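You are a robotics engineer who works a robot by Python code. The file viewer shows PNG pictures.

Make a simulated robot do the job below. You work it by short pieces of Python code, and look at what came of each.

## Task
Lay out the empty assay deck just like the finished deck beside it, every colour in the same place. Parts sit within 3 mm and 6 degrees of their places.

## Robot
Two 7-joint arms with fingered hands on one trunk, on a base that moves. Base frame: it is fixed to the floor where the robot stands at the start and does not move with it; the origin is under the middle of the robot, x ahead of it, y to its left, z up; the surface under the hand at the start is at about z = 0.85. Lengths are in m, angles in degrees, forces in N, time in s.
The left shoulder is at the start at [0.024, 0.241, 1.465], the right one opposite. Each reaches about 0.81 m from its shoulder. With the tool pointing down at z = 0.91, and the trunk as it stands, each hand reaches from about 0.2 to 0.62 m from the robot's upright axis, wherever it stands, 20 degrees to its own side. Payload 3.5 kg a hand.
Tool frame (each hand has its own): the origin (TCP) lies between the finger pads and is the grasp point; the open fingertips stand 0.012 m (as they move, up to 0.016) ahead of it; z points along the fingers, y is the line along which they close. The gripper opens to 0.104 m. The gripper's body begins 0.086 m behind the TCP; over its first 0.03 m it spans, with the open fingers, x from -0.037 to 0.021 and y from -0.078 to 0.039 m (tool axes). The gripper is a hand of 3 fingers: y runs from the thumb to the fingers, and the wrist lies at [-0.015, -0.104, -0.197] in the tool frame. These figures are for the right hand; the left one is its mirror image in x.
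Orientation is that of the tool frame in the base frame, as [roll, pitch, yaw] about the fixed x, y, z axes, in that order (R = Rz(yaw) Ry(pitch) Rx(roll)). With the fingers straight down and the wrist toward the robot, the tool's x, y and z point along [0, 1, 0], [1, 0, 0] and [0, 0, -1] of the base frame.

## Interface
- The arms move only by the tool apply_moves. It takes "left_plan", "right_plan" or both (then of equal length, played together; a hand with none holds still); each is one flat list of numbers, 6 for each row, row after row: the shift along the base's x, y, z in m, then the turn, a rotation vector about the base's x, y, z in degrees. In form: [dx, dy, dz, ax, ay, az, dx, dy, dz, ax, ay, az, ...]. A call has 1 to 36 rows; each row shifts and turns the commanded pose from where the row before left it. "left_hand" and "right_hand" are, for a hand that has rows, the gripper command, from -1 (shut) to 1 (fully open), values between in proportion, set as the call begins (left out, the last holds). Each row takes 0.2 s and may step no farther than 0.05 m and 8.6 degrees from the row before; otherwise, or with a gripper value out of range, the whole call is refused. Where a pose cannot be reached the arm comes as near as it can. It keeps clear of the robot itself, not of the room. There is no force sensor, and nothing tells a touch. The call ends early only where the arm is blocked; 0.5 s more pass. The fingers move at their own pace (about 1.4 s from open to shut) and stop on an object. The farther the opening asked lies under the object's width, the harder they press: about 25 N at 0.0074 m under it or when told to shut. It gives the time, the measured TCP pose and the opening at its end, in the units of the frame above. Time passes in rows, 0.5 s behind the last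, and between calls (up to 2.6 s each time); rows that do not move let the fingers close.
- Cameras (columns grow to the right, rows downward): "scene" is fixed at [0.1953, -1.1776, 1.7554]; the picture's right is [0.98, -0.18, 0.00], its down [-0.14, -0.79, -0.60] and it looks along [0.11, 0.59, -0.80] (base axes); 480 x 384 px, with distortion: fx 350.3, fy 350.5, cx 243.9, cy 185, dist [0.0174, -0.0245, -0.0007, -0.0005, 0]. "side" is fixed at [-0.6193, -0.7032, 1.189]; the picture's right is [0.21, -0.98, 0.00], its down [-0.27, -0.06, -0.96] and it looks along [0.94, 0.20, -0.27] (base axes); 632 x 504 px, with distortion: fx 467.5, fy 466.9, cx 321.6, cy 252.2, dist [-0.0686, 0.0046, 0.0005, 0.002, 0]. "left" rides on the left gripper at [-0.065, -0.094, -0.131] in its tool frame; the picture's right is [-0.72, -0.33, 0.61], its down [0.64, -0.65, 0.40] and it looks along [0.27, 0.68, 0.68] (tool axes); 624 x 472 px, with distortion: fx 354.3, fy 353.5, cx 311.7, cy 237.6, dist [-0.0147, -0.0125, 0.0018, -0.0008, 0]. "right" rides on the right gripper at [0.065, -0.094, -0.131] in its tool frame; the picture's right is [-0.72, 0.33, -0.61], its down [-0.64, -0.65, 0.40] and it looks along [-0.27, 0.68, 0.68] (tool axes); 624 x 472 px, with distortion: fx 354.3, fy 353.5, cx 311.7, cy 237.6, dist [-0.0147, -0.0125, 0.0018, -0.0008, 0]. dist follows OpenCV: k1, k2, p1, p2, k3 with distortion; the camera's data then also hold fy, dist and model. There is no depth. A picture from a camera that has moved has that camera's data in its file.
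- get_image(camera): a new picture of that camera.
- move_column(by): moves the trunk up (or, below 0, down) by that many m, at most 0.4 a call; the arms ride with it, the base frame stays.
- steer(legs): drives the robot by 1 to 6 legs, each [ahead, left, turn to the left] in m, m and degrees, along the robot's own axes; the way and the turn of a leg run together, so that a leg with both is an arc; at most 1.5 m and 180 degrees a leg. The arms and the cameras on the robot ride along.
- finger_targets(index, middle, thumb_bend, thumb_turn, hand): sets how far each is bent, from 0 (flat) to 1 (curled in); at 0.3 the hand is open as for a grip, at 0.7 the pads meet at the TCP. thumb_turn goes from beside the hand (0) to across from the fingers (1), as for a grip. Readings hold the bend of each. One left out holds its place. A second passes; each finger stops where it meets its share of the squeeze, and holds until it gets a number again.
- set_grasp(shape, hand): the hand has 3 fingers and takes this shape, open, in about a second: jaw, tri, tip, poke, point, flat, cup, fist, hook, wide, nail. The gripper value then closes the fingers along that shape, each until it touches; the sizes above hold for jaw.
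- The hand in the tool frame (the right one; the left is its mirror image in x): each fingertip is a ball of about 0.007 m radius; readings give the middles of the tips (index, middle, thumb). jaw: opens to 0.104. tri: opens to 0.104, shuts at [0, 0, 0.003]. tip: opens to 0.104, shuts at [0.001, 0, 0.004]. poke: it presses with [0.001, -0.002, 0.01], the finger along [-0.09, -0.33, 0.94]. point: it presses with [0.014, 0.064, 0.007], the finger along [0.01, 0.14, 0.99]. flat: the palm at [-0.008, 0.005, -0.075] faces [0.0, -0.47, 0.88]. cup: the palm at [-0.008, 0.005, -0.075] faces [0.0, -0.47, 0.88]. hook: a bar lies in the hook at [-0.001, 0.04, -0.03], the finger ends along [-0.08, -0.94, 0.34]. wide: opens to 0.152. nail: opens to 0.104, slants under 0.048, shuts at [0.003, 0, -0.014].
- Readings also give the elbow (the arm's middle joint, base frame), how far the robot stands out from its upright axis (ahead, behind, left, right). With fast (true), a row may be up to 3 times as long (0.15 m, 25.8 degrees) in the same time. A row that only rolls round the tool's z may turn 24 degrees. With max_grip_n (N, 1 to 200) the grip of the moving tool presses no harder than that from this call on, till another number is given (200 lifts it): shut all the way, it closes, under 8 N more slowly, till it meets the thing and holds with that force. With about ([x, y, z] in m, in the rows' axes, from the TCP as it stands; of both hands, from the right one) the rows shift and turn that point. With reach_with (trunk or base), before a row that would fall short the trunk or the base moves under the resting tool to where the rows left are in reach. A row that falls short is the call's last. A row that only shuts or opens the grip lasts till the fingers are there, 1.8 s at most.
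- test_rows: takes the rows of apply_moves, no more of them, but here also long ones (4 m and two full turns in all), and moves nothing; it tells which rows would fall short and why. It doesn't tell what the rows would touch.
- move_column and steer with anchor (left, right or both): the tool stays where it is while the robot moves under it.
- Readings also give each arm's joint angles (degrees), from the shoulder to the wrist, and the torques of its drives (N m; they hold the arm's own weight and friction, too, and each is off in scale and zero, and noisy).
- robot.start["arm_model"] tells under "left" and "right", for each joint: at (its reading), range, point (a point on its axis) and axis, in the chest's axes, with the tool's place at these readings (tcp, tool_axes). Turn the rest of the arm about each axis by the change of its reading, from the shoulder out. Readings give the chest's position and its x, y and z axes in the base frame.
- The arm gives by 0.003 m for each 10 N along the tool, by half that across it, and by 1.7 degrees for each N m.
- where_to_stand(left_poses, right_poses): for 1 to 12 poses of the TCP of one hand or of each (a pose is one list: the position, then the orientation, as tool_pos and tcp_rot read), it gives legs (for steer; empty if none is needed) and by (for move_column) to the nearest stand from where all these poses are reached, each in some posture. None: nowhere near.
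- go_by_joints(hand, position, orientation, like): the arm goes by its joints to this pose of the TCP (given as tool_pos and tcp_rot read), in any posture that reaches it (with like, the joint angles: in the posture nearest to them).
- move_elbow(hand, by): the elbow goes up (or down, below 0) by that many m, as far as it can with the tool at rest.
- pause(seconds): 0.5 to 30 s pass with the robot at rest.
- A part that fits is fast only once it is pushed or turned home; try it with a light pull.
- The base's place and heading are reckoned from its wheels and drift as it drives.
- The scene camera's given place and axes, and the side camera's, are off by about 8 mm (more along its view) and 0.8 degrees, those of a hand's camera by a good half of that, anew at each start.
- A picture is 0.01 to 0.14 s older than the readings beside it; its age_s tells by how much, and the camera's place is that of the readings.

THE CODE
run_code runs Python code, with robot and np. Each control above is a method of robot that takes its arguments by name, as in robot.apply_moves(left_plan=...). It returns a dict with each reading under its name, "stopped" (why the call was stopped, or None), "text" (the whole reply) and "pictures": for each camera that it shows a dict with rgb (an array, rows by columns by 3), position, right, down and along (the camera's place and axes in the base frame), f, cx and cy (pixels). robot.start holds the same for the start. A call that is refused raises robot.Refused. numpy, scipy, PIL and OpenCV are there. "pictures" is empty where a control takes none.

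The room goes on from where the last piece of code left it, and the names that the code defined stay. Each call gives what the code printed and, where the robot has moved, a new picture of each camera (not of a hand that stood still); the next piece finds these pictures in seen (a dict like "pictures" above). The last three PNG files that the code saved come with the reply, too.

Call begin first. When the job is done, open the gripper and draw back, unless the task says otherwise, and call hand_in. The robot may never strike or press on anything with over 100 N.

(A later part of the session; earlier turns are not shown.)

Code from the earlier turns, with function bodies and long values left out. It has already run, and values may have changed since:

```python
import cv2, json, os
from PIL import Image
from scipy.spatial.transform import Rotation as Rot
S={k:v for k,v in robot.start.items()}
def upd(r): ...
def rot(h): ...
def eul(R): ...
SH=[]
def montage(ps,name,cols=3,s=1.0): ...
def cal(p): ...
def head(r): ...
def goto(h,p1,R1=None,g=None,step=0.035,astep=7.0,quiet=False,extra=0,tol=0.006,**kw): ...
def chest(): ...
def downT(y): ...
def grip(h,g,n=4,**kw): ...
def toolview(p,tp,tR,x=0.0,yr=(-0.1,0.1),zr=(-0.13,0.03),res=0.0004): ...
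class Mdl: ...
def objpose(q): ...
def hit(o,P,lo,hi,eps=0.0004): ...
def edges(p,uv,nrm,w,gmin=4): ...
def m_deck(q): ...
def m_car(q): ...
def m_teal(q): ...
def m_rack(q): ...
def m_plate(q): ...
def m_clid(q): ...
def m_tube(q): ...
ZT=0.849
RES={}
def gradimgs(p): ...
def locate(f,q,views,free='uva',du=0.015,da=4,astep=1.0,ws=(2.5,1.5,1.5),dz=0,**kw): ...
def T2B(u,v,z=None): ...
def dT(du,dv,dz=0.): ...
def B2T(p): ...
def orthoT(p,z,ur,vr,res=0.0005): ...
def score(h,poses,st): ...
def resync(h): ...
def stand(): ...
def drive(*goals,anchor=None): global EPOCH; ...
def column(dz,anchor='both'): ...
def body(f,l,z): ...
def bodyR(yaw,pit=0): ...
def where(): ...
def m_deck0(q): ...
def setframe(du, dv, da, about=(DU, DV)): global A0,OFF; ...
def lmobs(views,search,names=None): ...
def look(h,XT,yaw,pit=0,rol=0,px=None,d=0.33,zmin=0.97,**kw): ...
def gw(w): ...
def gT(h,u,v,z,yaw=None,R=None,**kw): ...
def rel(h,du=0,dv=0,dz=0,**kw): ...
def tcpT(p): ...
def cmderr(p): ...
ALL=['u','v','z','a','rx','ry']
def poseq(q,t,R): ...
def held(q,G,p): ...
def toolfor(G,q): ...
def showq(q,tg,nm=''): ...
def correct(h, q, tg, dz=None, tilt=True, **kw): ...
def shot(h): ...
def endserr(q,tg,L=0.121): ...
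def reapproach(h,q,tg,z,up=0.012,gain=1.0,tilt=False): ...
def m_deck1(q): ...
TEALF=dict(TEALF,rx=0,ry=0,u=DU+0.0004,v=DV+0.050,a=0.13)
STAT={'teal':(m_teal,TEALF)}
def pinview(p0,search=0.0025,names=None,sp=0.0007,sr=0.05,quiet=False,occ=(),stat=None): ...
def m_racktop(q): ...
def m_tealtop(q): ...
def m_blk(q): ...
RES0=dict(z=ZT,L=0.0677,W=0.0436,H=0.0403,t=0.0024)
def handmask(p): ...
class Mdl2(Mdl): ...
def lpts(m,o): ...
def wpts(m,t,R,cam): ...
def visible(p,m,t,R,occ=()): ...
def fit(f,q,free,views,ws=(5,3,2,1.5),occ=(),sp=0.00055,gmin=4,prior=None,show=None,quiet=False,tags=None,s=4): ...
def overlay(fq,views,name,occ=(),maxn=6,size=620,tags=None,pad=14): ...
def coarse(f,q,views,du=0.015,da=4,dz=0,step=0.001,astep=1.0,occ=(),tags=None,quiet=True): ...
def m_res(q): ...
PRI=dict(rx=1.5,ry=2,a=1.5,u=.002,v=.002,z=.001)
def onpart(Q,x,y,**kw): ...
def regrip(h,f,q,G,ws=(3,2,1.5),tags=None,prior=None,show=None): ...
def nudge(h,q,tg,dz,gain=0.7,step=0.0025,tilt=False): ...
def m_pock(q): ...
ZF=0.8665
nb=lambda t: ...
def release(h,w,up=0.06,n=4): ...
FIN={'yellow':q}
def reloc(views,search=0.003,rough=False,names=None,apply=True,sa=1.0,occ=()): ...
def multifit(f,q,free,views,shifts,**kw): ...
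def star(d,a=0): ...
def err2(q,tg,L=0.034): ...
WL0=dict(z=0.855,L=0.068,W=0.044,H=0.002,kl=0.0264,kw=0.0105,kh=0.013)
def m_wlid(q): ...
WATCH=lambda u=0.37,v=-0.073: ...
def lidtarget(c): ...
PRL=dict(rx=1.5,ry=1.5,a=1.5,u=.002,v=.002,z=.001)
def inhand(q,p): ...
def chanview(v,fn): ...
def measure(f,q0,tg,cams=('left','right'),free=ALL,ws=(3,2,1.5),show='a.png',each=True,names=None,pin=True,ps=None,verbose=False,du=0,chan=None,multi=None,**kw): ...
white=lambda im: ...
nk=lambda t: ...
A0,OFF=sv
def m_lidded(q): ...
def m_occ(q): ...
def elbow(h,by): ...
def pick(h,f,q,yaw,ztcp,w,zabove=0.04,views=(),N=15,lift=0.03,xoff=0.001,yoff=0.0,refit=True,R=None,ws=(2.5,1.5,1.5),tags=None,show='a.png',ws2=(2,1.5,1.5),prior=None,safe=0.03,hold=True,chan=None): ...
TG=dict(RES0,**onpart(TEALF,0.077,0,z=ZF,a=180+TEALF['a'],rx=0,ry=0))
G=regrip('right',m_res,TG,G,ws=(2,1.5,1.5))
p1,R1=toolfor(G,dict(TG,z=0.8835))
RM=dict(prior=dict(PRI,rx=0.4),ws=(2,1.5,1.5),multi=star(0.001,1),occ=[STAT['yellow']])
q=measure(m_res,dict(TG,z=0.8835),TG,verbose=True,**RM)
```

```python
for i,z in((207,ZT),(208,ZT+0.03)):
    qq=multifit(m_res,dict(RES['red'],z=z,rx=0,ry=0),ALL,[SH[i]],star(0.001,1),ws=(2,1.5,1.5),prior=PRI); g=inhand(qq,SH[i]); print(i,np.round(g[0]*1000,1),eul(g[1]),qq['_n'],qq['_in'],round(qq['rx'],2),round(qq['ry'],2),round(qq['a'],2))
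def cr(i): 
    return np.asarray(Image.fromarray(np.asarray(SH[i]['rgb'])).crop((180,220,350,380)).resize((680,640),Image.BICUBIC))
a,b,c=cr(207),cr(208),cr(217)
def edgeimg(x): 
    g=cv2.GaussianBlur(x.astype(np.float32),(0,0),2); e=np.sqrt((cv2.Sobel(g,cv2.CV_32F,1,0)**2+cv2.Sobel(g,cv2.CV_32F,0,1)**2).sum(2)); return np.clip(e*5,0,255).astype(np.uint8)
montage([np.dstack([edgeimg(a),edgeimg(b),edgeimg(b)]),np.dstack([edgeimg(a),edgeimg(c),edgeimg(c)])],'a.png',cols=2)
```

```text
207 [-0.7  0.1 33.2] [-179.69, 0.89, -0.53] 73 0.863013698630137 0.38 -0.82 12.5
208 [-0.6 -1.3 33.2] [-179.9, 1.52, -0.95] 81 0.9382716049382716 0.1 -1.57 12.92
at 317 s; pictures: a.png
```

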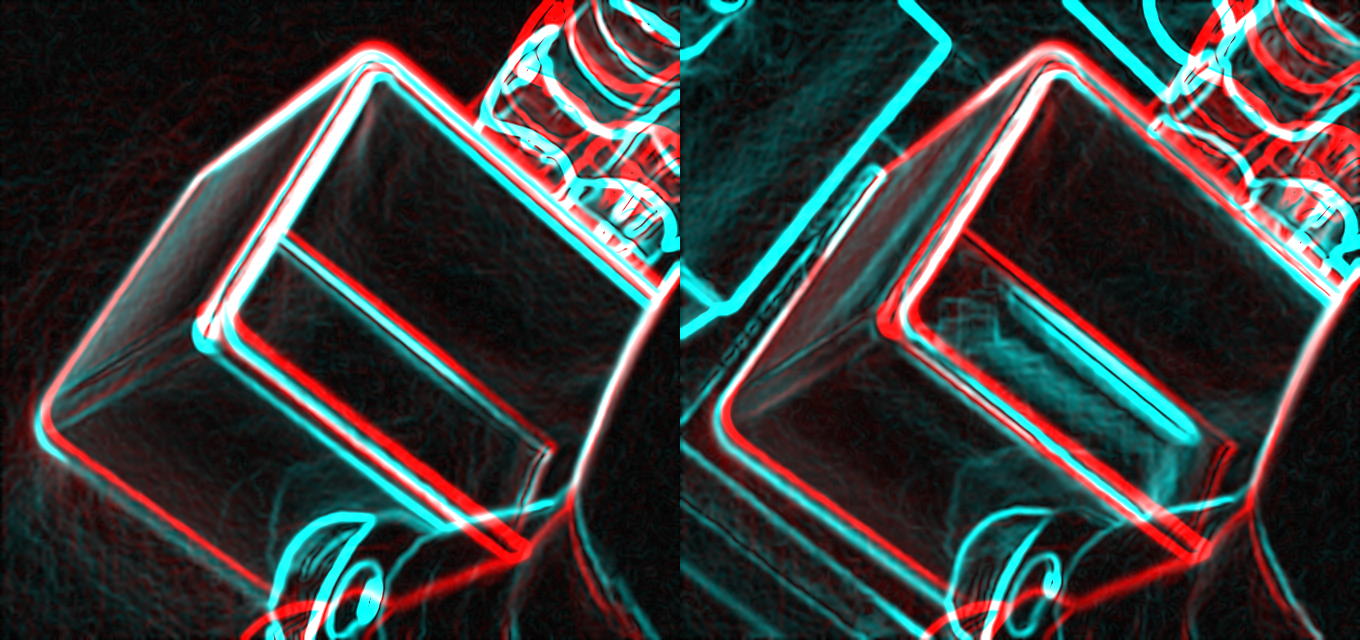

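```python
AIM=dict(TG,u=TG['u']-0.0003); RM.update(prior=dict(PRI,rx=0.3,ry=0.5,a=1.0))
q=measure(m_res,nudge('right',dict(q,ry=1.9,rx=0.2),AIM,-0.002,gain=1.0,tilt=True),TG,show=None,**RM); print(eul(rot('right')),A0)
for i in range(4):
    q=measure(m_res,nudge('right',q,AIM,0.880-q['z'] if i==0 else 0,gain=0.6),TG,each=False,show=None,**RM)
    if max(err2(q,AIM))<0.0006: break
q=measure(m_res,nudge('right',q,AIM,-0.0045,gain=0.5),TG,**dict(RM,prior=dict(PRI,ry=4,rx=0.5),tags=nb)); print(cmderr(SH[-1]))
```

```text
left n49 0.86 off mm: du -0.45 dv 0.62 dz 15.27  da -0.70 rx 0.13 ry -0.59
  right n78 0.81 off mm: du -0.68 dv -0.68 dz 16.77  da -0.03 rx 0.47 ry -0.41
fit n133 0.79 off mm: du -0.54 dv 0.13 dz 16.02  da -0.17 rx 0.45 ry -0.47
[-180.0, 0.1, 156.2] -24.34251735920366
fit n133 0.82 off mm: du 0.32 dv 0.30 dz 13.22  da -0.26 rx 0.77 ry -0.93
fit n132 0.82 off mm: du 0.15 dv 0.26 dz 13.05  da -0.34 rx 0.67 ry -0.96
  left n37 0.86 off mm: du -0.12 dv 0.48 dz 10.34  da -0.23 rx -0.57 ry -1.27
  right n44 0.89 off mm: du -0.02 dv 0.57 dz 10.74  da 0.67 rx -0.71 ry -1.16
fit n85 0.88 off mm: du -0.12 dv 0.80 dz 10.53  da 0.54 rx -0.80 ry -1.22
(array([-0.5,  1.6,  3.9]), array([ 0.26, -0.07,  0.1 ]))
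at 319 s; pictures: scene, right, side, a.png
```

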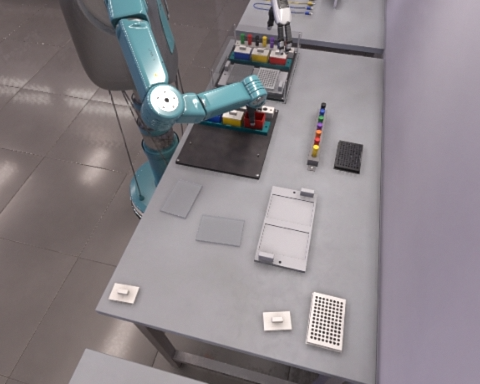

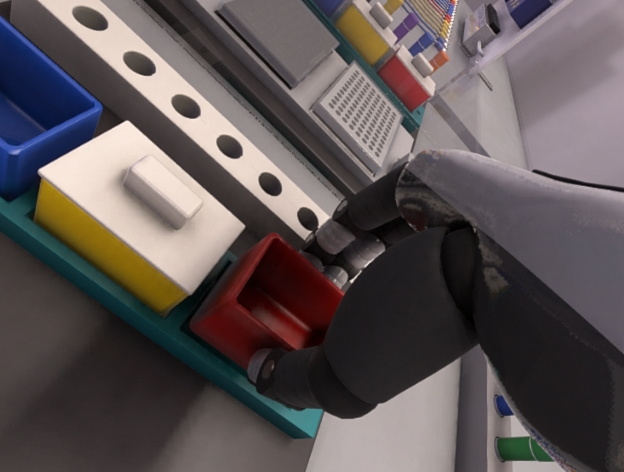

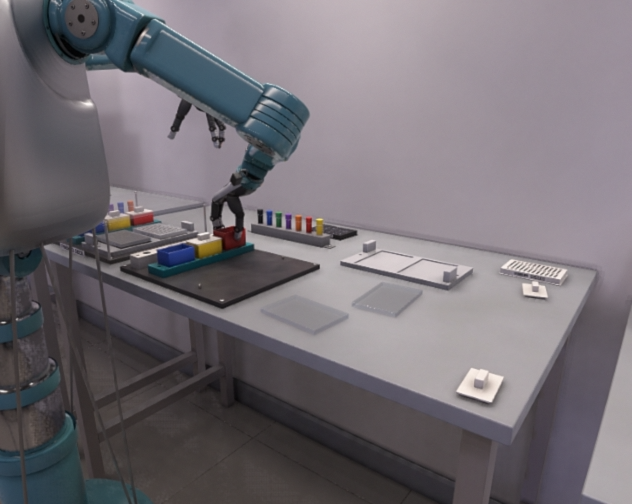

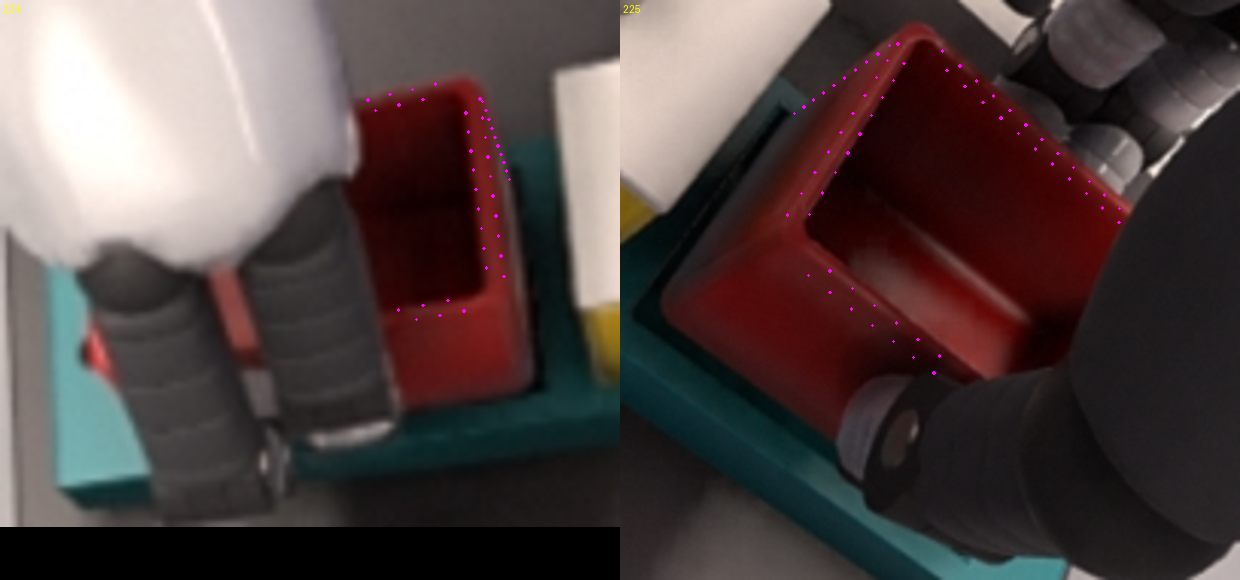

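```python
rel('right',dz=0.0038,step=0.002,quiet=True)
RM2=dict(RM,multi=star(0.001,1)+[{'v':0.002},{'z':0.001},{'z':-0.001}])
q=measure(m_res,dict(TG,z=ZF+0.013,v=TG['v']+0.001),TG,show='b.png',**RM2); print(cmderr(SH[-1]))
rel('right',du=-0.0002,dv=-0.0012,step=0.0006,quiet=True)
q=measure(m_res,dict(q,v=q['v']-0.0012),TG,**RM2); print(cmderr(SH[-1]))
```

```text
left n48 0.81 off mm: du -0.06 dv 0.80 dz 12.88  da -0.25 rx 0.07 ry -0.95
  right n79 0.84 off mm: du -0.28 dv -0.34 dz 13.59  da 0.28 rx 0.18 ry -0.86
fit n129 0.81 off mm: du -0.14 dv 0.23 dz 13.03  da 0.16 rx 0.28 ry -0.90
(array([-0.3,  0.7,  1.1]), array([ 0.11, -0.  ,  0.14]))
  left n43 0.86 off mm: du -0.01 dv -0.50 dz 11.35  da -0.57 rx 0.02 ry 0.64
  right n68 0.75 off mm: du -0.31 dv -1.24 dz 11.79  da 0.59 rx 0.11 ry -0.72
fit n110 0.73 off mm: du -0.47 dv -0.68 dz 11.33  da 0.54 rx 0.09 ry -0.52
(array([-1.5,  1.3, -0.6]), array([ 0.14, -0.05,  0.19]))
at 321 s; pictures: scene, side, b.png, a.png
```

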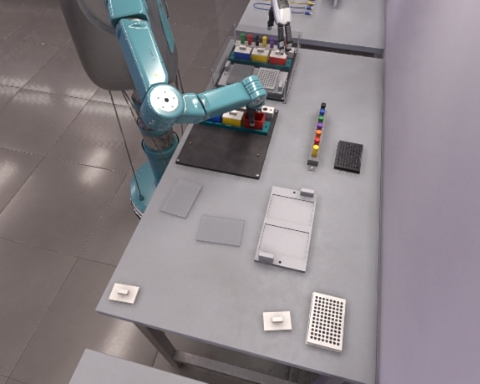

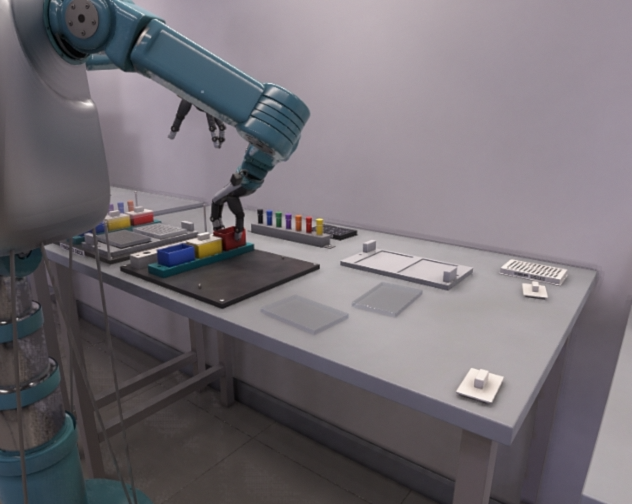

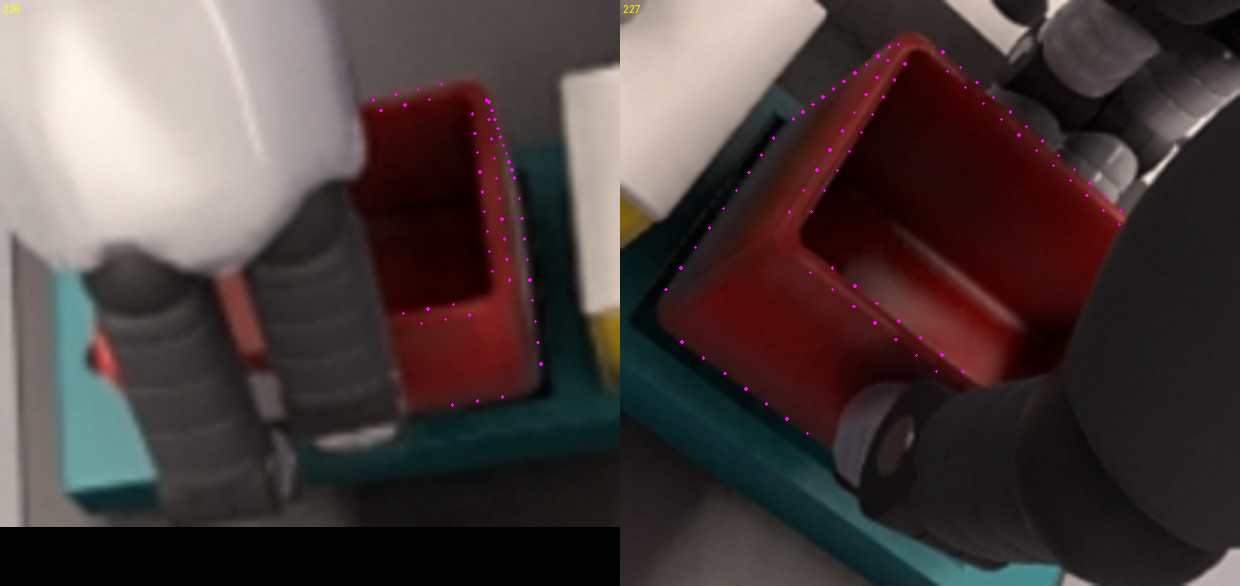

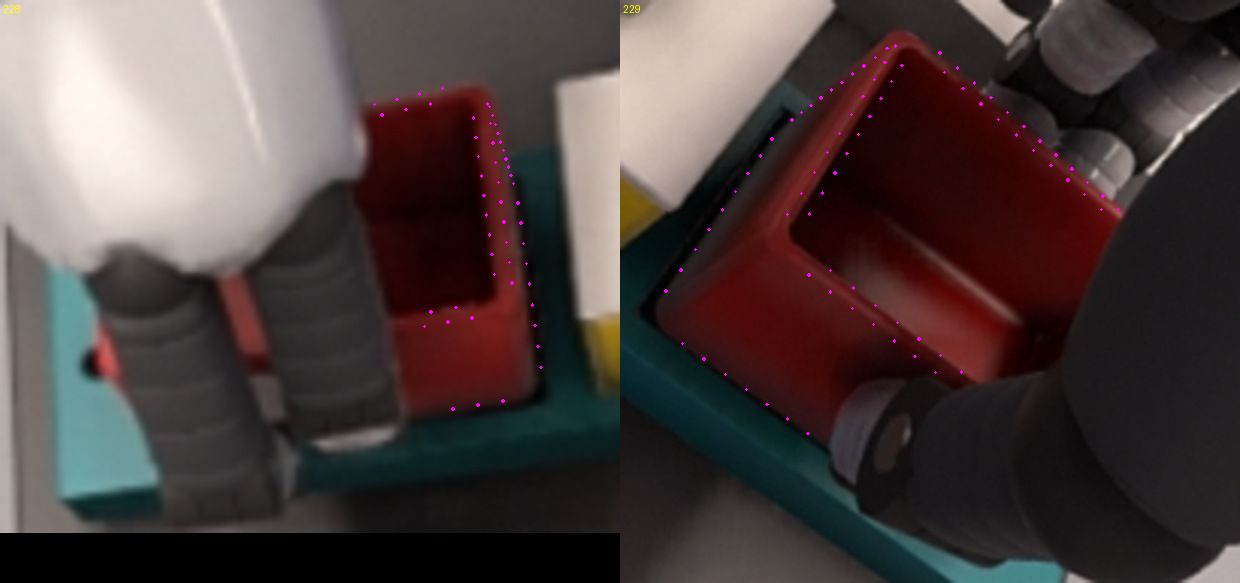

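```python
rel('right',du=-0.0012,step=0.0006,quiet=True); rel('right',dz=-0.002,step=0.001,quiet=True)
RM3=dict(RM,prior=dict(PRI,rx=0.3,ry=3,a=1),multi=star(0.001,1)+[{'ry':2},{'ry':4},{'z':0.001},{'z':-0.001}],tags=nb)
q=measure(m_res,dict(TG,z=ZF+0.0095,u=TG['u']-0.0007,ry=1),TG,**RM3); print(cmderr(SH[-1]))
```

```text
left n37 0.92 off mm: du -0.81 dv -0.08 dz 9.18  da -0.17 rx 0.00 ry 0.13
  right n63 0.78 off mm: du -0.59 dv 0.51 dz 8.59  da -0.02 rx 0.19 ry 1.55
fit n98 0.86 off mm: du -0.68 dv -0.18 dz 9.32  da -0.47 rx 0.05 ry 1.11
(array([-0.8,  1. , -0.4]), array([ 0.12, -0.04,  0.1 ]))
at 323 s; pictures: scene, side, a.png
```

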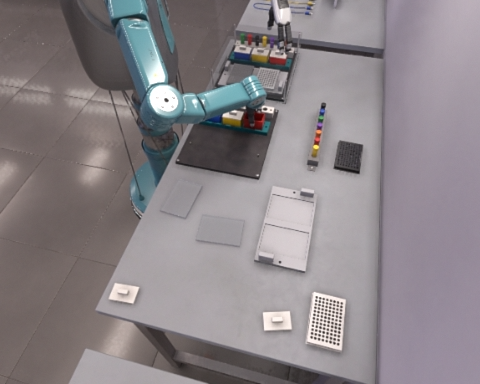

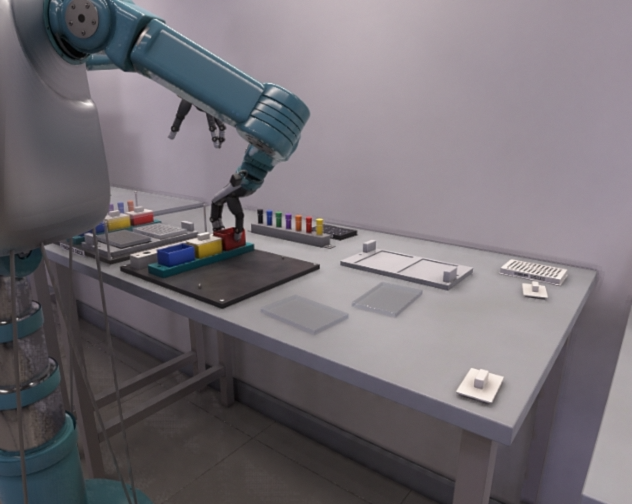

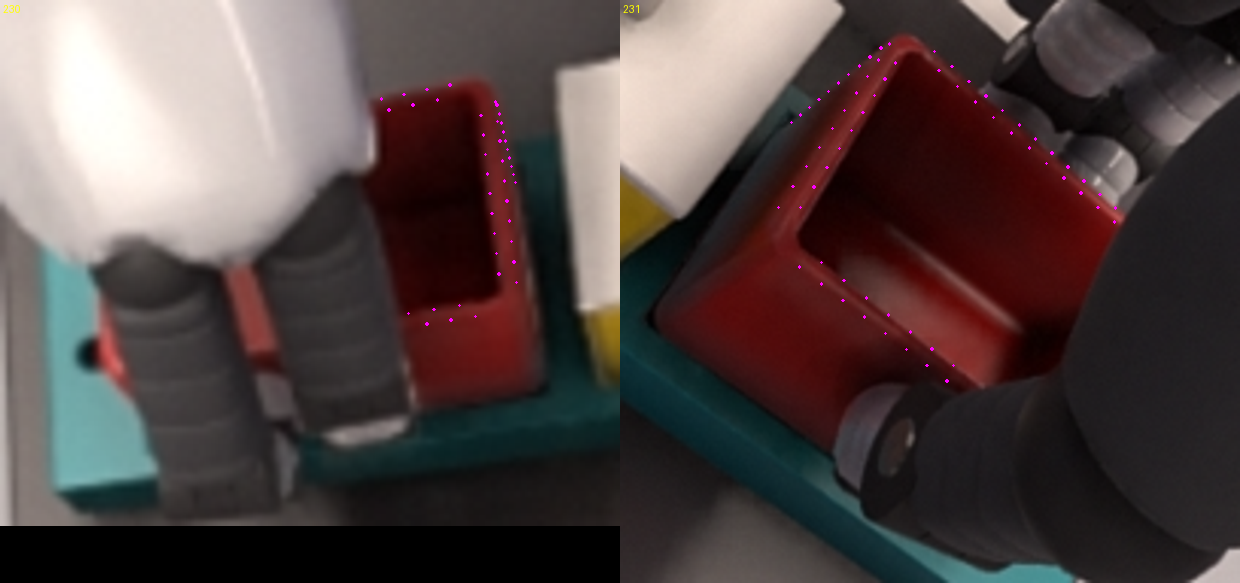

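```python
rel('right',du=0.0003,dz=-0.0045,step=0.0015,quiet=True); p=shot('right'); e=cmderr(p); print(e)
if e[0][2]<1.8:
    rel('right',dz=-0.0045,step=0.0015,quiet=True)
    q=measure(m_res,dict(TG,z=ZF+0.001,u=TG['u']-0.0005),TG,**dict(RM3,each=False,show=None)); print(cmderr(SH[-1]))
    if q['z']-ZF<0.0028:
        release('right',0.060,0.07); rel('right',du=0.06,dv=-0.01,quiet=True)
        q=measure(m_res,dict(q,z=ZF+0.001,ry=0,rx=0),TG,**RM3)
        FIN['red']=q; STAT['red']=(m_res,dict(q,rx=0,ry=0))
```

```text
(array([-0.4,  0.9, -0.2]), array([ 0.04, -0.07,  0.14]))
fit n100 0.80 off mm: du 0.61 dv -0.65 dz 1.47  da -0.22 rx 0.37 ry 0.77
(array([-0.5,  0.5,  0.4]), array([ 0.12, -0.1 ,  0.13]))
  left n116 0.98 off mm: du -0.49 dv -0.35 dz 0.45  da 0.66 rx 0.23 ry 0.11
  right n117 0.98 off mm: du -0.27 dv -0.88 dz 1.67  da 0.94 rx 0.81 ry 0.06
fit n235 0.97 off mm: du -0.33 dv -0.51 dz 1.21  da 0.80 rx 0.58 ry 0.21
at 329 s; pictures: scene, right, side, a.png
```

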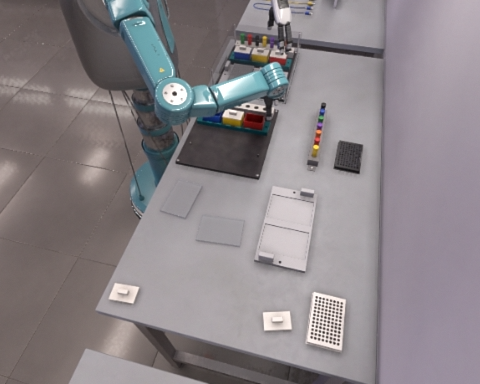

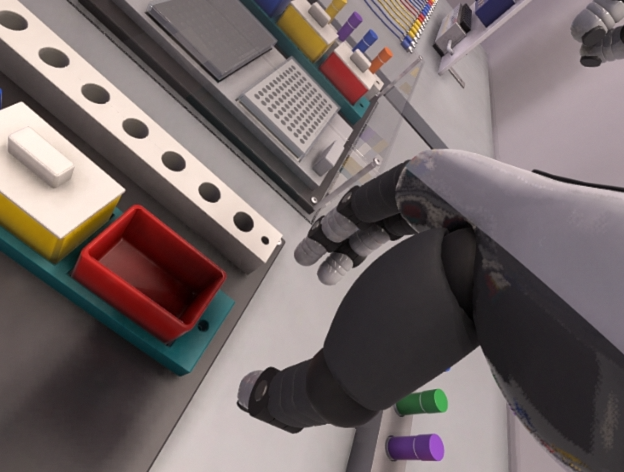

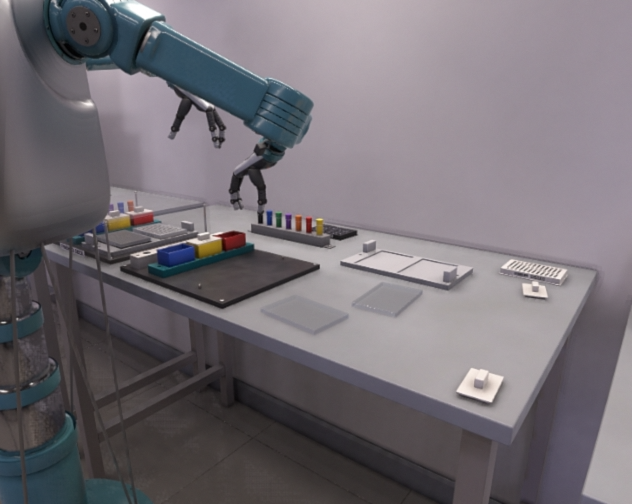

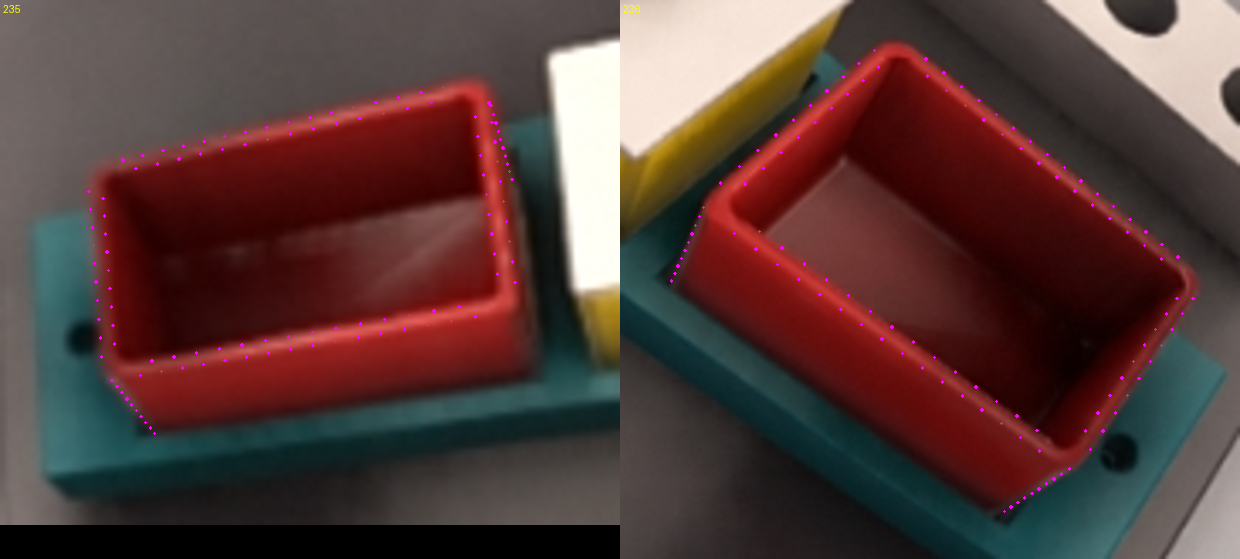

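```python
FIN['red']=fit(m_res,dict(FIN['red'],rx=0,ry=0),['u','v','z','a'],FIN['red']['_v'],ws=(1.5,1.5),sp=0.0003,tags=nb); STAT['red']=(m_res,FIN['red'])
FIN['blue']=fit(m_res,dict(FIN['blue'],rx=0,ry=0),['u','v','z','a'],FIN['blue']['_v'],ws=(1.5,1.5),sp=0.0003,tags=nb); STAT['blue']=(m_res,FIN['blue'])
def byjoints(h,p,R,like):
    r=upd(robot.go_by_joints(hand=h,position=[float(x) for x in p],orientation=eul(R),like=[float(x) for x in like])); resync(h); print(head(r)[:300]); print(S[h+'_joint angles'])
goto('left',body(0.40,0.20,1.12),bodyR(-25,-10))
gT('right',0.55,-0.28,1.10,60)
byjoints('right',T2B(0.55,-0.28,1.10),downT(50),[70,70,-90,115,60,-50,20]); where()
```

```text
u=469.71(0.22) v=-73.07(0.23) z=867.61(0.29) a=180.97(0.09) | n=235/236 in=0.95 med=0.17 emax=0.2
u=315.80(0.22) v=-72.99(0.22) z=868.06(0.28) a=0.13(0.08) | n=236/236 in=0.96 med=0.20 emax=0.2
left err mm [-2.5 -0.3  2.2] deg [-0.35 -0.08 -0.3 ] w 0.1037
right err mm [-0.6  0.1  2.2] deg [-0.    0.    0.24] w 0.0603

[61.3, 109.0, -73.5, 104.1, 119.6, -42.6, -38.8]
left [0.2543 0.3935 1.1224] yaw 2.8 [81.8, 73.5, -84.3, 142.2, 47.5, -57.3, 54.7] elbow [-0.11  0.56  1.3 ] w 0.1037
right [ 0.5495 -0.2799  1.0995] yaw 49.8 [61.3, 109.0, -73.5, 104.1, 119.6, -42.6, -38.8] elbow [ 0.23 -0.45  1.37] w 0.0603
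at 338 s; pictures: scene, right, left, side
```

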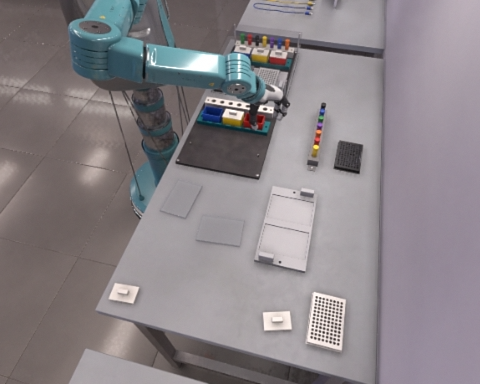

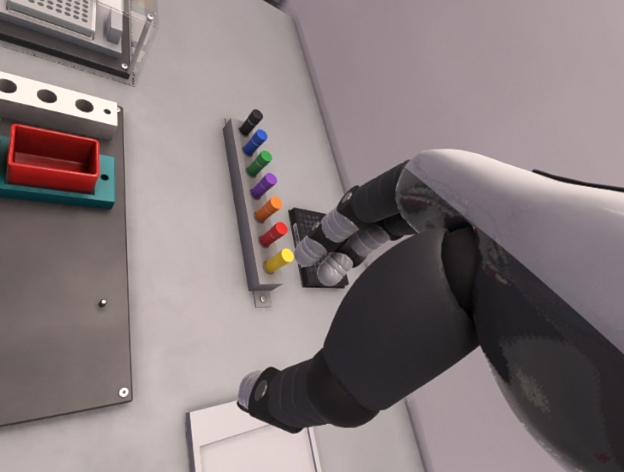

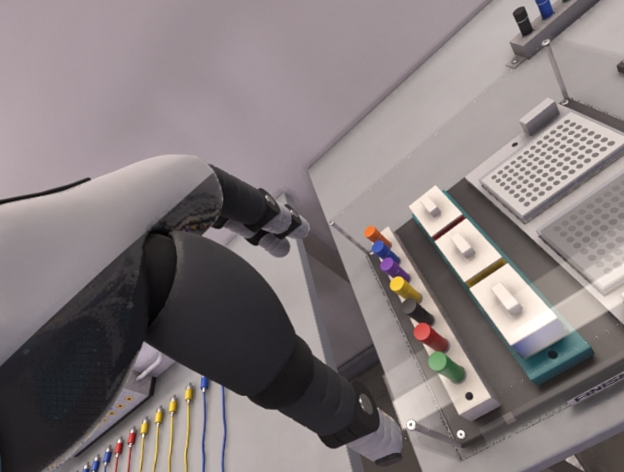

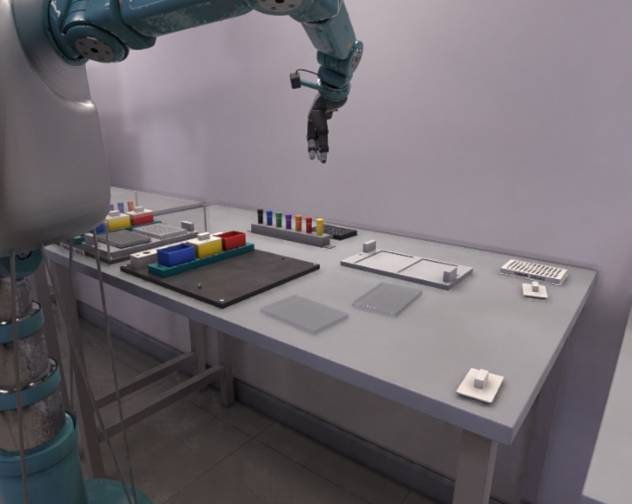

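```python
PL=[((0.675,-0.708,0.868),-76),((0.675,-0.708,0.98),-76),((0.60,-0.68,0.98),-76)]
for st in [(0.0,-0.55,30,-0.14),(0.0,-0.5,35,-0.14),(0.0,-0.45,35,-0.14),(0.0,-0.55,25,-0.2),(0.0,-0.45,30,-0.2)]: print(st,score('right',PL,st))
gT('right',0.50,-0.15,1.05,40)
drive((0.0,-0.50,28),(0.0,-0.50,35)); where()
l1=look('left',(0.42,-0.10,0.87),20,15,0,d=0.40,zmin=1.06)
reloc([l1],rough=True)
```

```text
(0.0, -0.55, 30, -0.14) [ 6. 21. 15.]
(0.0, -0.5, 35, -0.14) [29. 21. 15.]
(0.0, -0.45, 35, -0.14) [32. 24. 16.]
(0.0, -0.55, 25, -0.2) [13. 19. 15.]
(0.0, -0.45, 30, -0.2) [30. 20. 14.]
right err mm [0.3 0.6 0.3] deg [-0.05  0.19  0.04] w 0.0603
stand [-3.0000e-03 -5.0300e-01  3.5143e+01 -1.4100e-01] 
left [ 0.2051 -0.1123  1.1206] yaw 9.9 [81.8, 73.5, -84.3, 142.2, 47.5, -57.3, 54.7] elbow [-0.18  0.01  1.31] w 0.1037
right [ 0.5152 -0.6215  1.0489] yaw 47.1 [48.8, 100.9, -68.0, 129.6, 61.2, -35.1, 33.4] elbow [ 0.33 -0.93  1.35] w 0.0603
rough -0.0015 -0.0045 0.5
reloc [-0.28 -0.71 -0.17] +- [0.61 0.6  0.03] 0pF3:1.2 0eFR:1.5 edges 456 0.18 e [0.  0.  0.1]
at 344 s; pictures: scene, right, left, side
```

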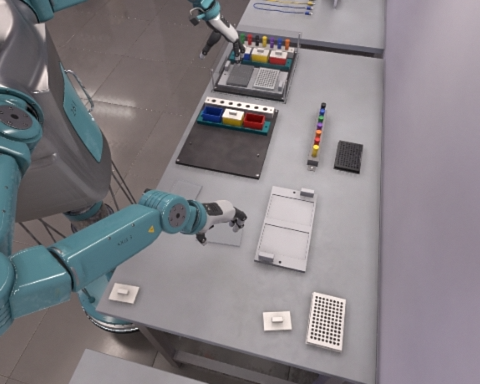

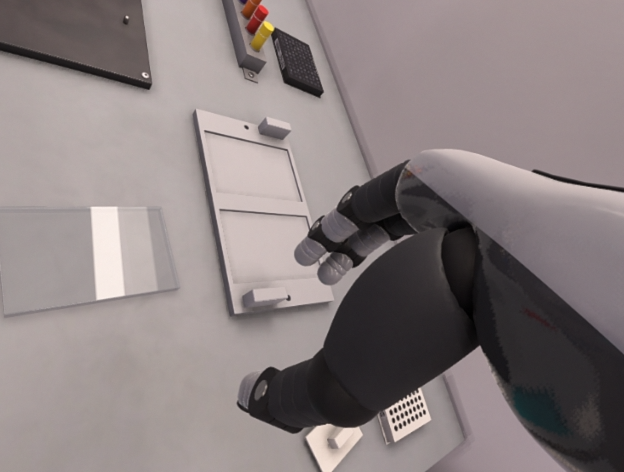

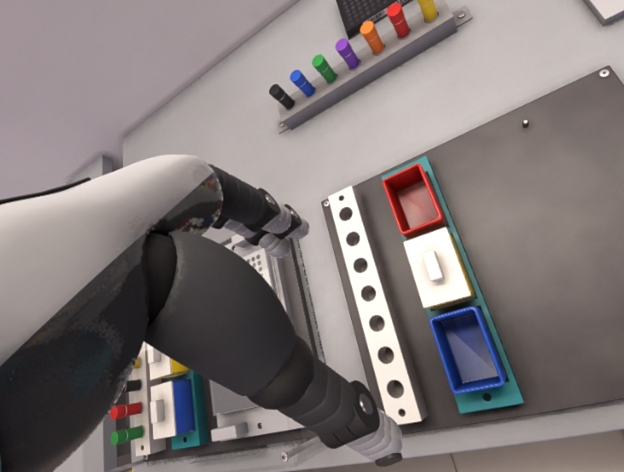

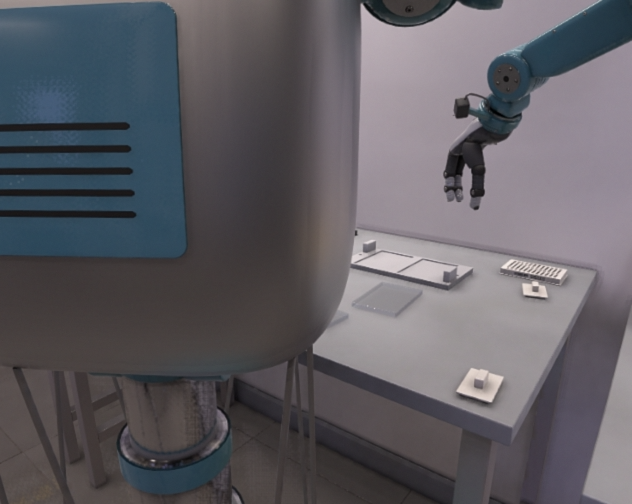

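```python
gT('right',0.60,-0.66,1.0,-10,quiet=True)
r1=look('right',(0.675,-0.708,0.86),-30,10,px=(190,240),d=0.28)
r2=look('right',(0.675,-0.708,0.86),-76,0,px=(190,240),d=0.26)
vs=[r for r in(r1,r2) if r]; where()
def m_wlidT(q):
    m=Mdl(); m.box((0,0),0.0678,0.0438,-0.002,0,(16,10),bot=False); m.box((0,0),0.0264,0.0108,0,0.013,(6,3),vert=3,tag='k'); return m.done()
WL2=locate(m_wlidT,dict(WL0,u=0.677,v=-0.708,a=14),vs,['u','v','z','a'],du=0.012,da=5,show='c.png')
WL2=fit(m_wlidT,dict(WL2,z=0.8555),['u','v','a'],vs,ws=(2,1.5))
q2,G=pick('right',m_wlid,WL2,-90,0.868,0.030,zabove=0.025,views=vs,N=10,xoff=0.002,refit=False,ws2=(2.5,2,1.5),prior=dict(PRL,rx=0.7,ry=0.7,z=0.0007),hold=False)
```

```text
left [ 0.3507 -0.0465  1.1053] yaw 19.6 [89.3, 34.7, -84.6, 84.7, 73.8, -75.0, 35.8] elbow [ 0.02 -0.01  1.31] w 0.1037
right [ 0.607  -0.6793  0.9703] yaw -76.0 [54.6, 63.3, -68.2, 92.9, 48.5, -106.3, 138.0] elbow [ 0.42 -0.81  1.24] w 0.0603
u=681.04(0.40) v=-717.63(0.40) z=854.88(0.46) a=16.51(0.11) | n=168/170 in=0.97 med=0.11 emax=0.4
u=680.98(0.40) v=-717.55(0.40) a=16.51(0.11) | n=168/170 in=0.97 med=0.12 emax=0.7
cmd err [ 0.8  0.7 -0.8] [ 0.6 -1.1  1. ] w 0.0314
shut 0.013 [[0.0055, 0.0205, 0.0036], [-0.0113, 0.0136, 0.004], [0.0004, -0.0114, 0.0026]]
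lifted w 0.0102 centre 0.0009
G [-2.2  0.9 13.5] [179.79, 0.56, 8.49] n 30 0.73
at 356 s; pictures: scene, right, side, c.png, a.png, b.png
```

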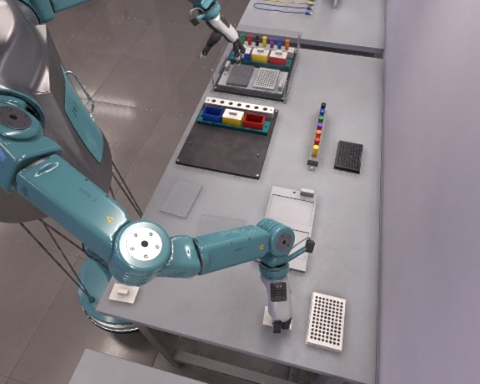

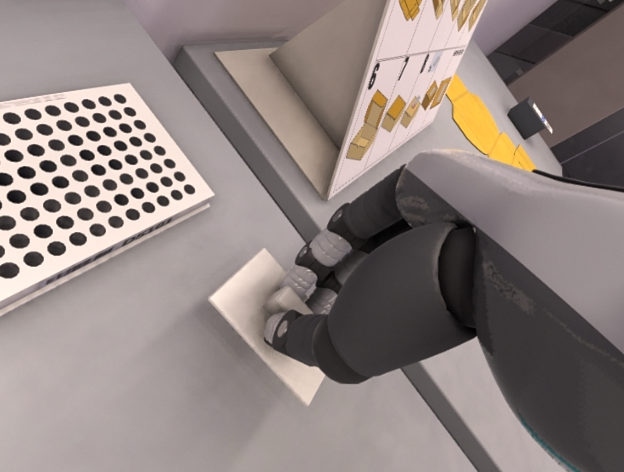

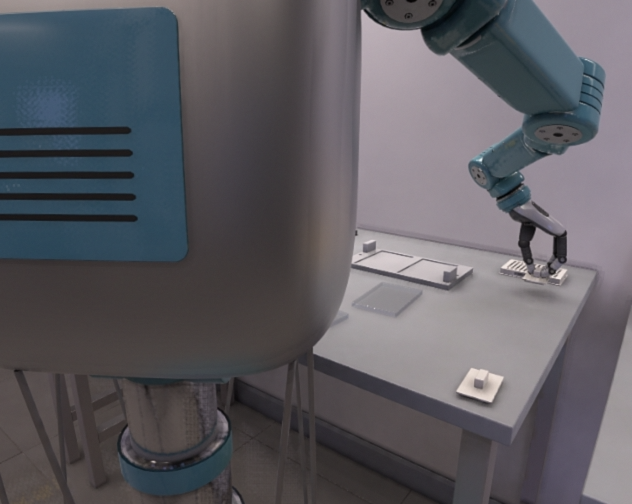

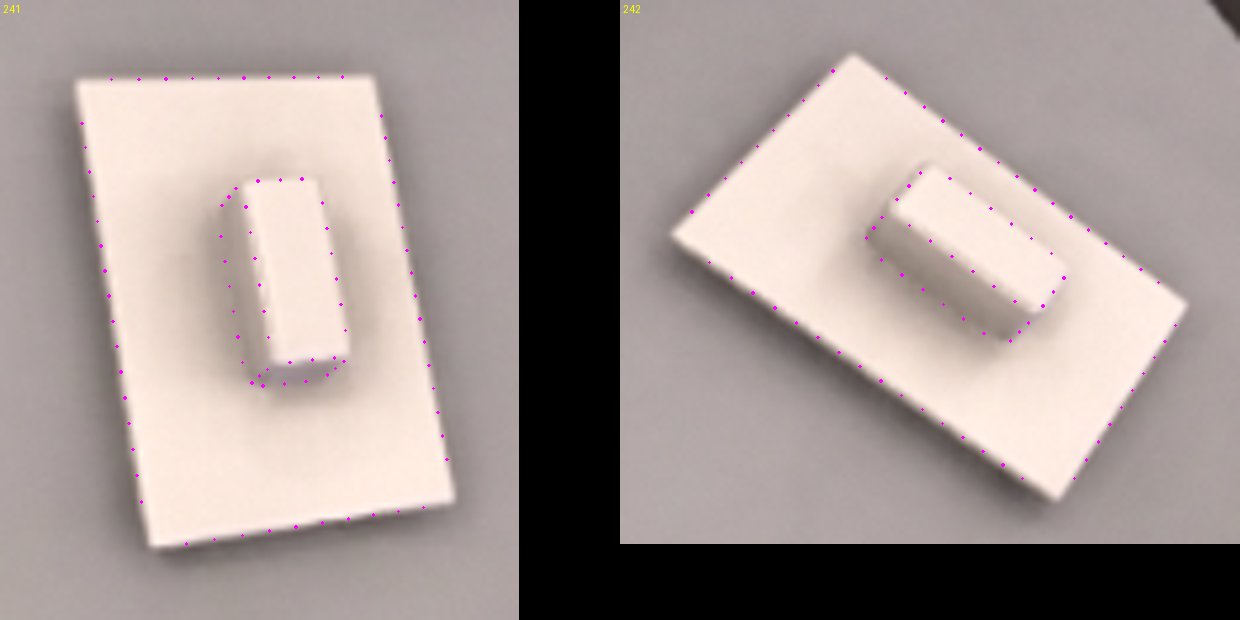

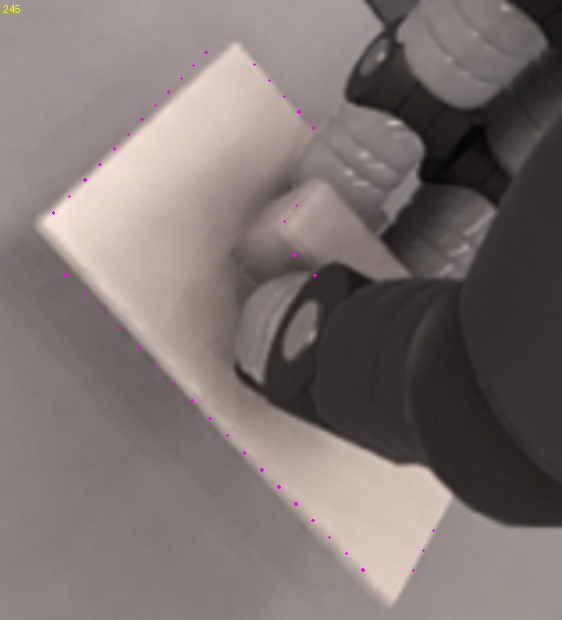

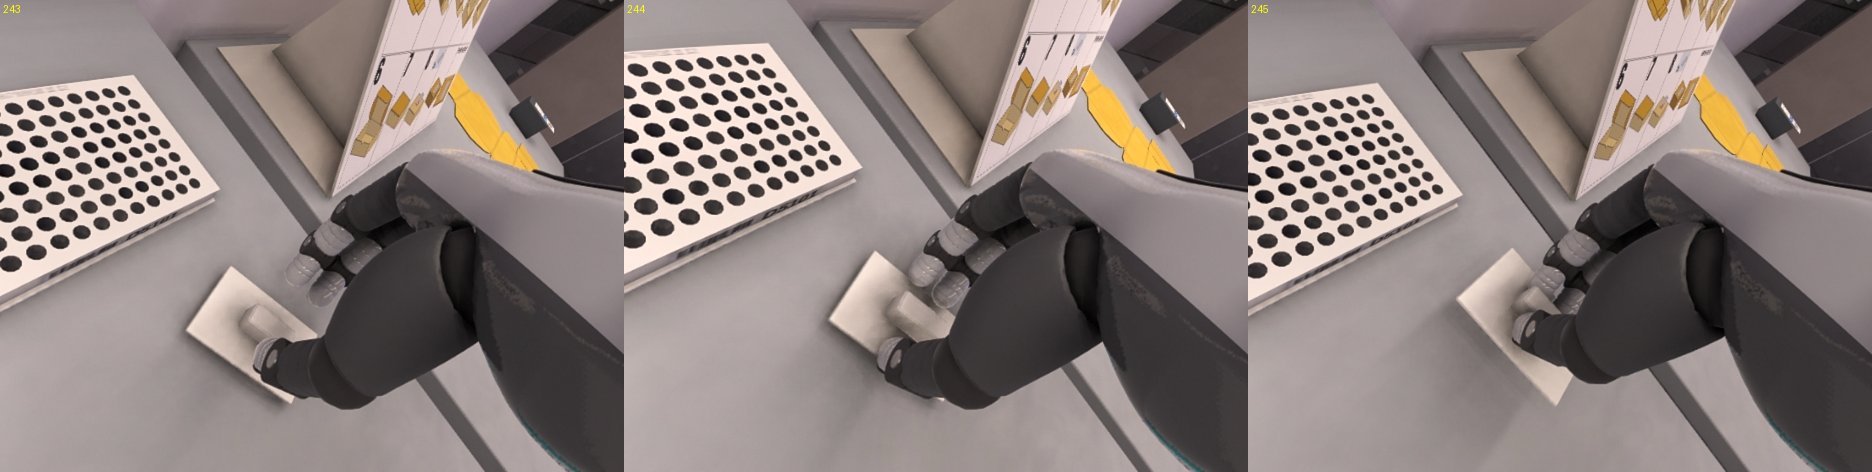

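```python
print(S['right_fingertips'])
rel('right',dz=-0.0293,step=0.008,quiet=True); print(cmderr(shot('right')))
grip('right',gw(0.026),5); rel('right',dz=0.0005,quiet=True); p2=shot('right')
grip('right',-1,5,max_grip_n=10); print(S['right_grip_width'],S['right_fingertips'])
rel('right',dz=0.03,step=0.008,extra=2,quiet=True); p3=shot('right'); print(S['right_grip_width'],S['right_fingertips'])
G0=(np.array([-0.002,0,0.0135]),Rot.from_euler('xyz',[180,0,0],degrees=True))
def gfit(f,q,G0,p,shifts,prior,ws=(2.5,2,1.5),chan=None,tags=None,show='a.png'):
    v=chanview(p,chan) if chan else p
    q2=multifit(f,held(q,G0,p),ALL,[v],shifts,ws=ws,prior=prior,tags=tags)
    if show: overlay([(f,q2)],[dict(cal(p),position=cal(p)['position']+q2['_e'][0],fixed=True)],show,tags=tags)
    G=inhand(q2,p); print('G',np.round(G[0]*1000,1),eul(G[1]),'n',q2['_n'],round(q2['_in'],2)); return G
G=gfit(m_wlid,WL2,G0,p3,star(0.0012,2)+[{'a':a} for a in(-10,-7,-4,4,7,10)],dict(PRL,rx=0.7,ry=0.7,z=0.0007)); montage([p2,p3],'b.png',cols=2)
```

```text
[[0.0045, 0.0136, 0.0029], [-0.0106, 0.0106, 0.0042], [0.0013, -0.0103, 0.0012]]
(array([0.3, 0.4, 0.2]), array([0.02, 0.  , 0.11]))
0.006 [[0.0055, 0.0073, 0.0047], [-0.0109, 0.0075, 0.0037], [0.0, -0.0142, 0.003]]
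0.0059 [[0.0055, 0.0073, 0.0047], [-0.0109, 0.0075, 0.0037], [0.0, -0.0142, 0.003]]
G [-3.8 -0.6 13.9] [179.92, 0.45, 0.8] n 18 0.89
at 363 s; pictures: scene, right, side, a.png, b.png
```

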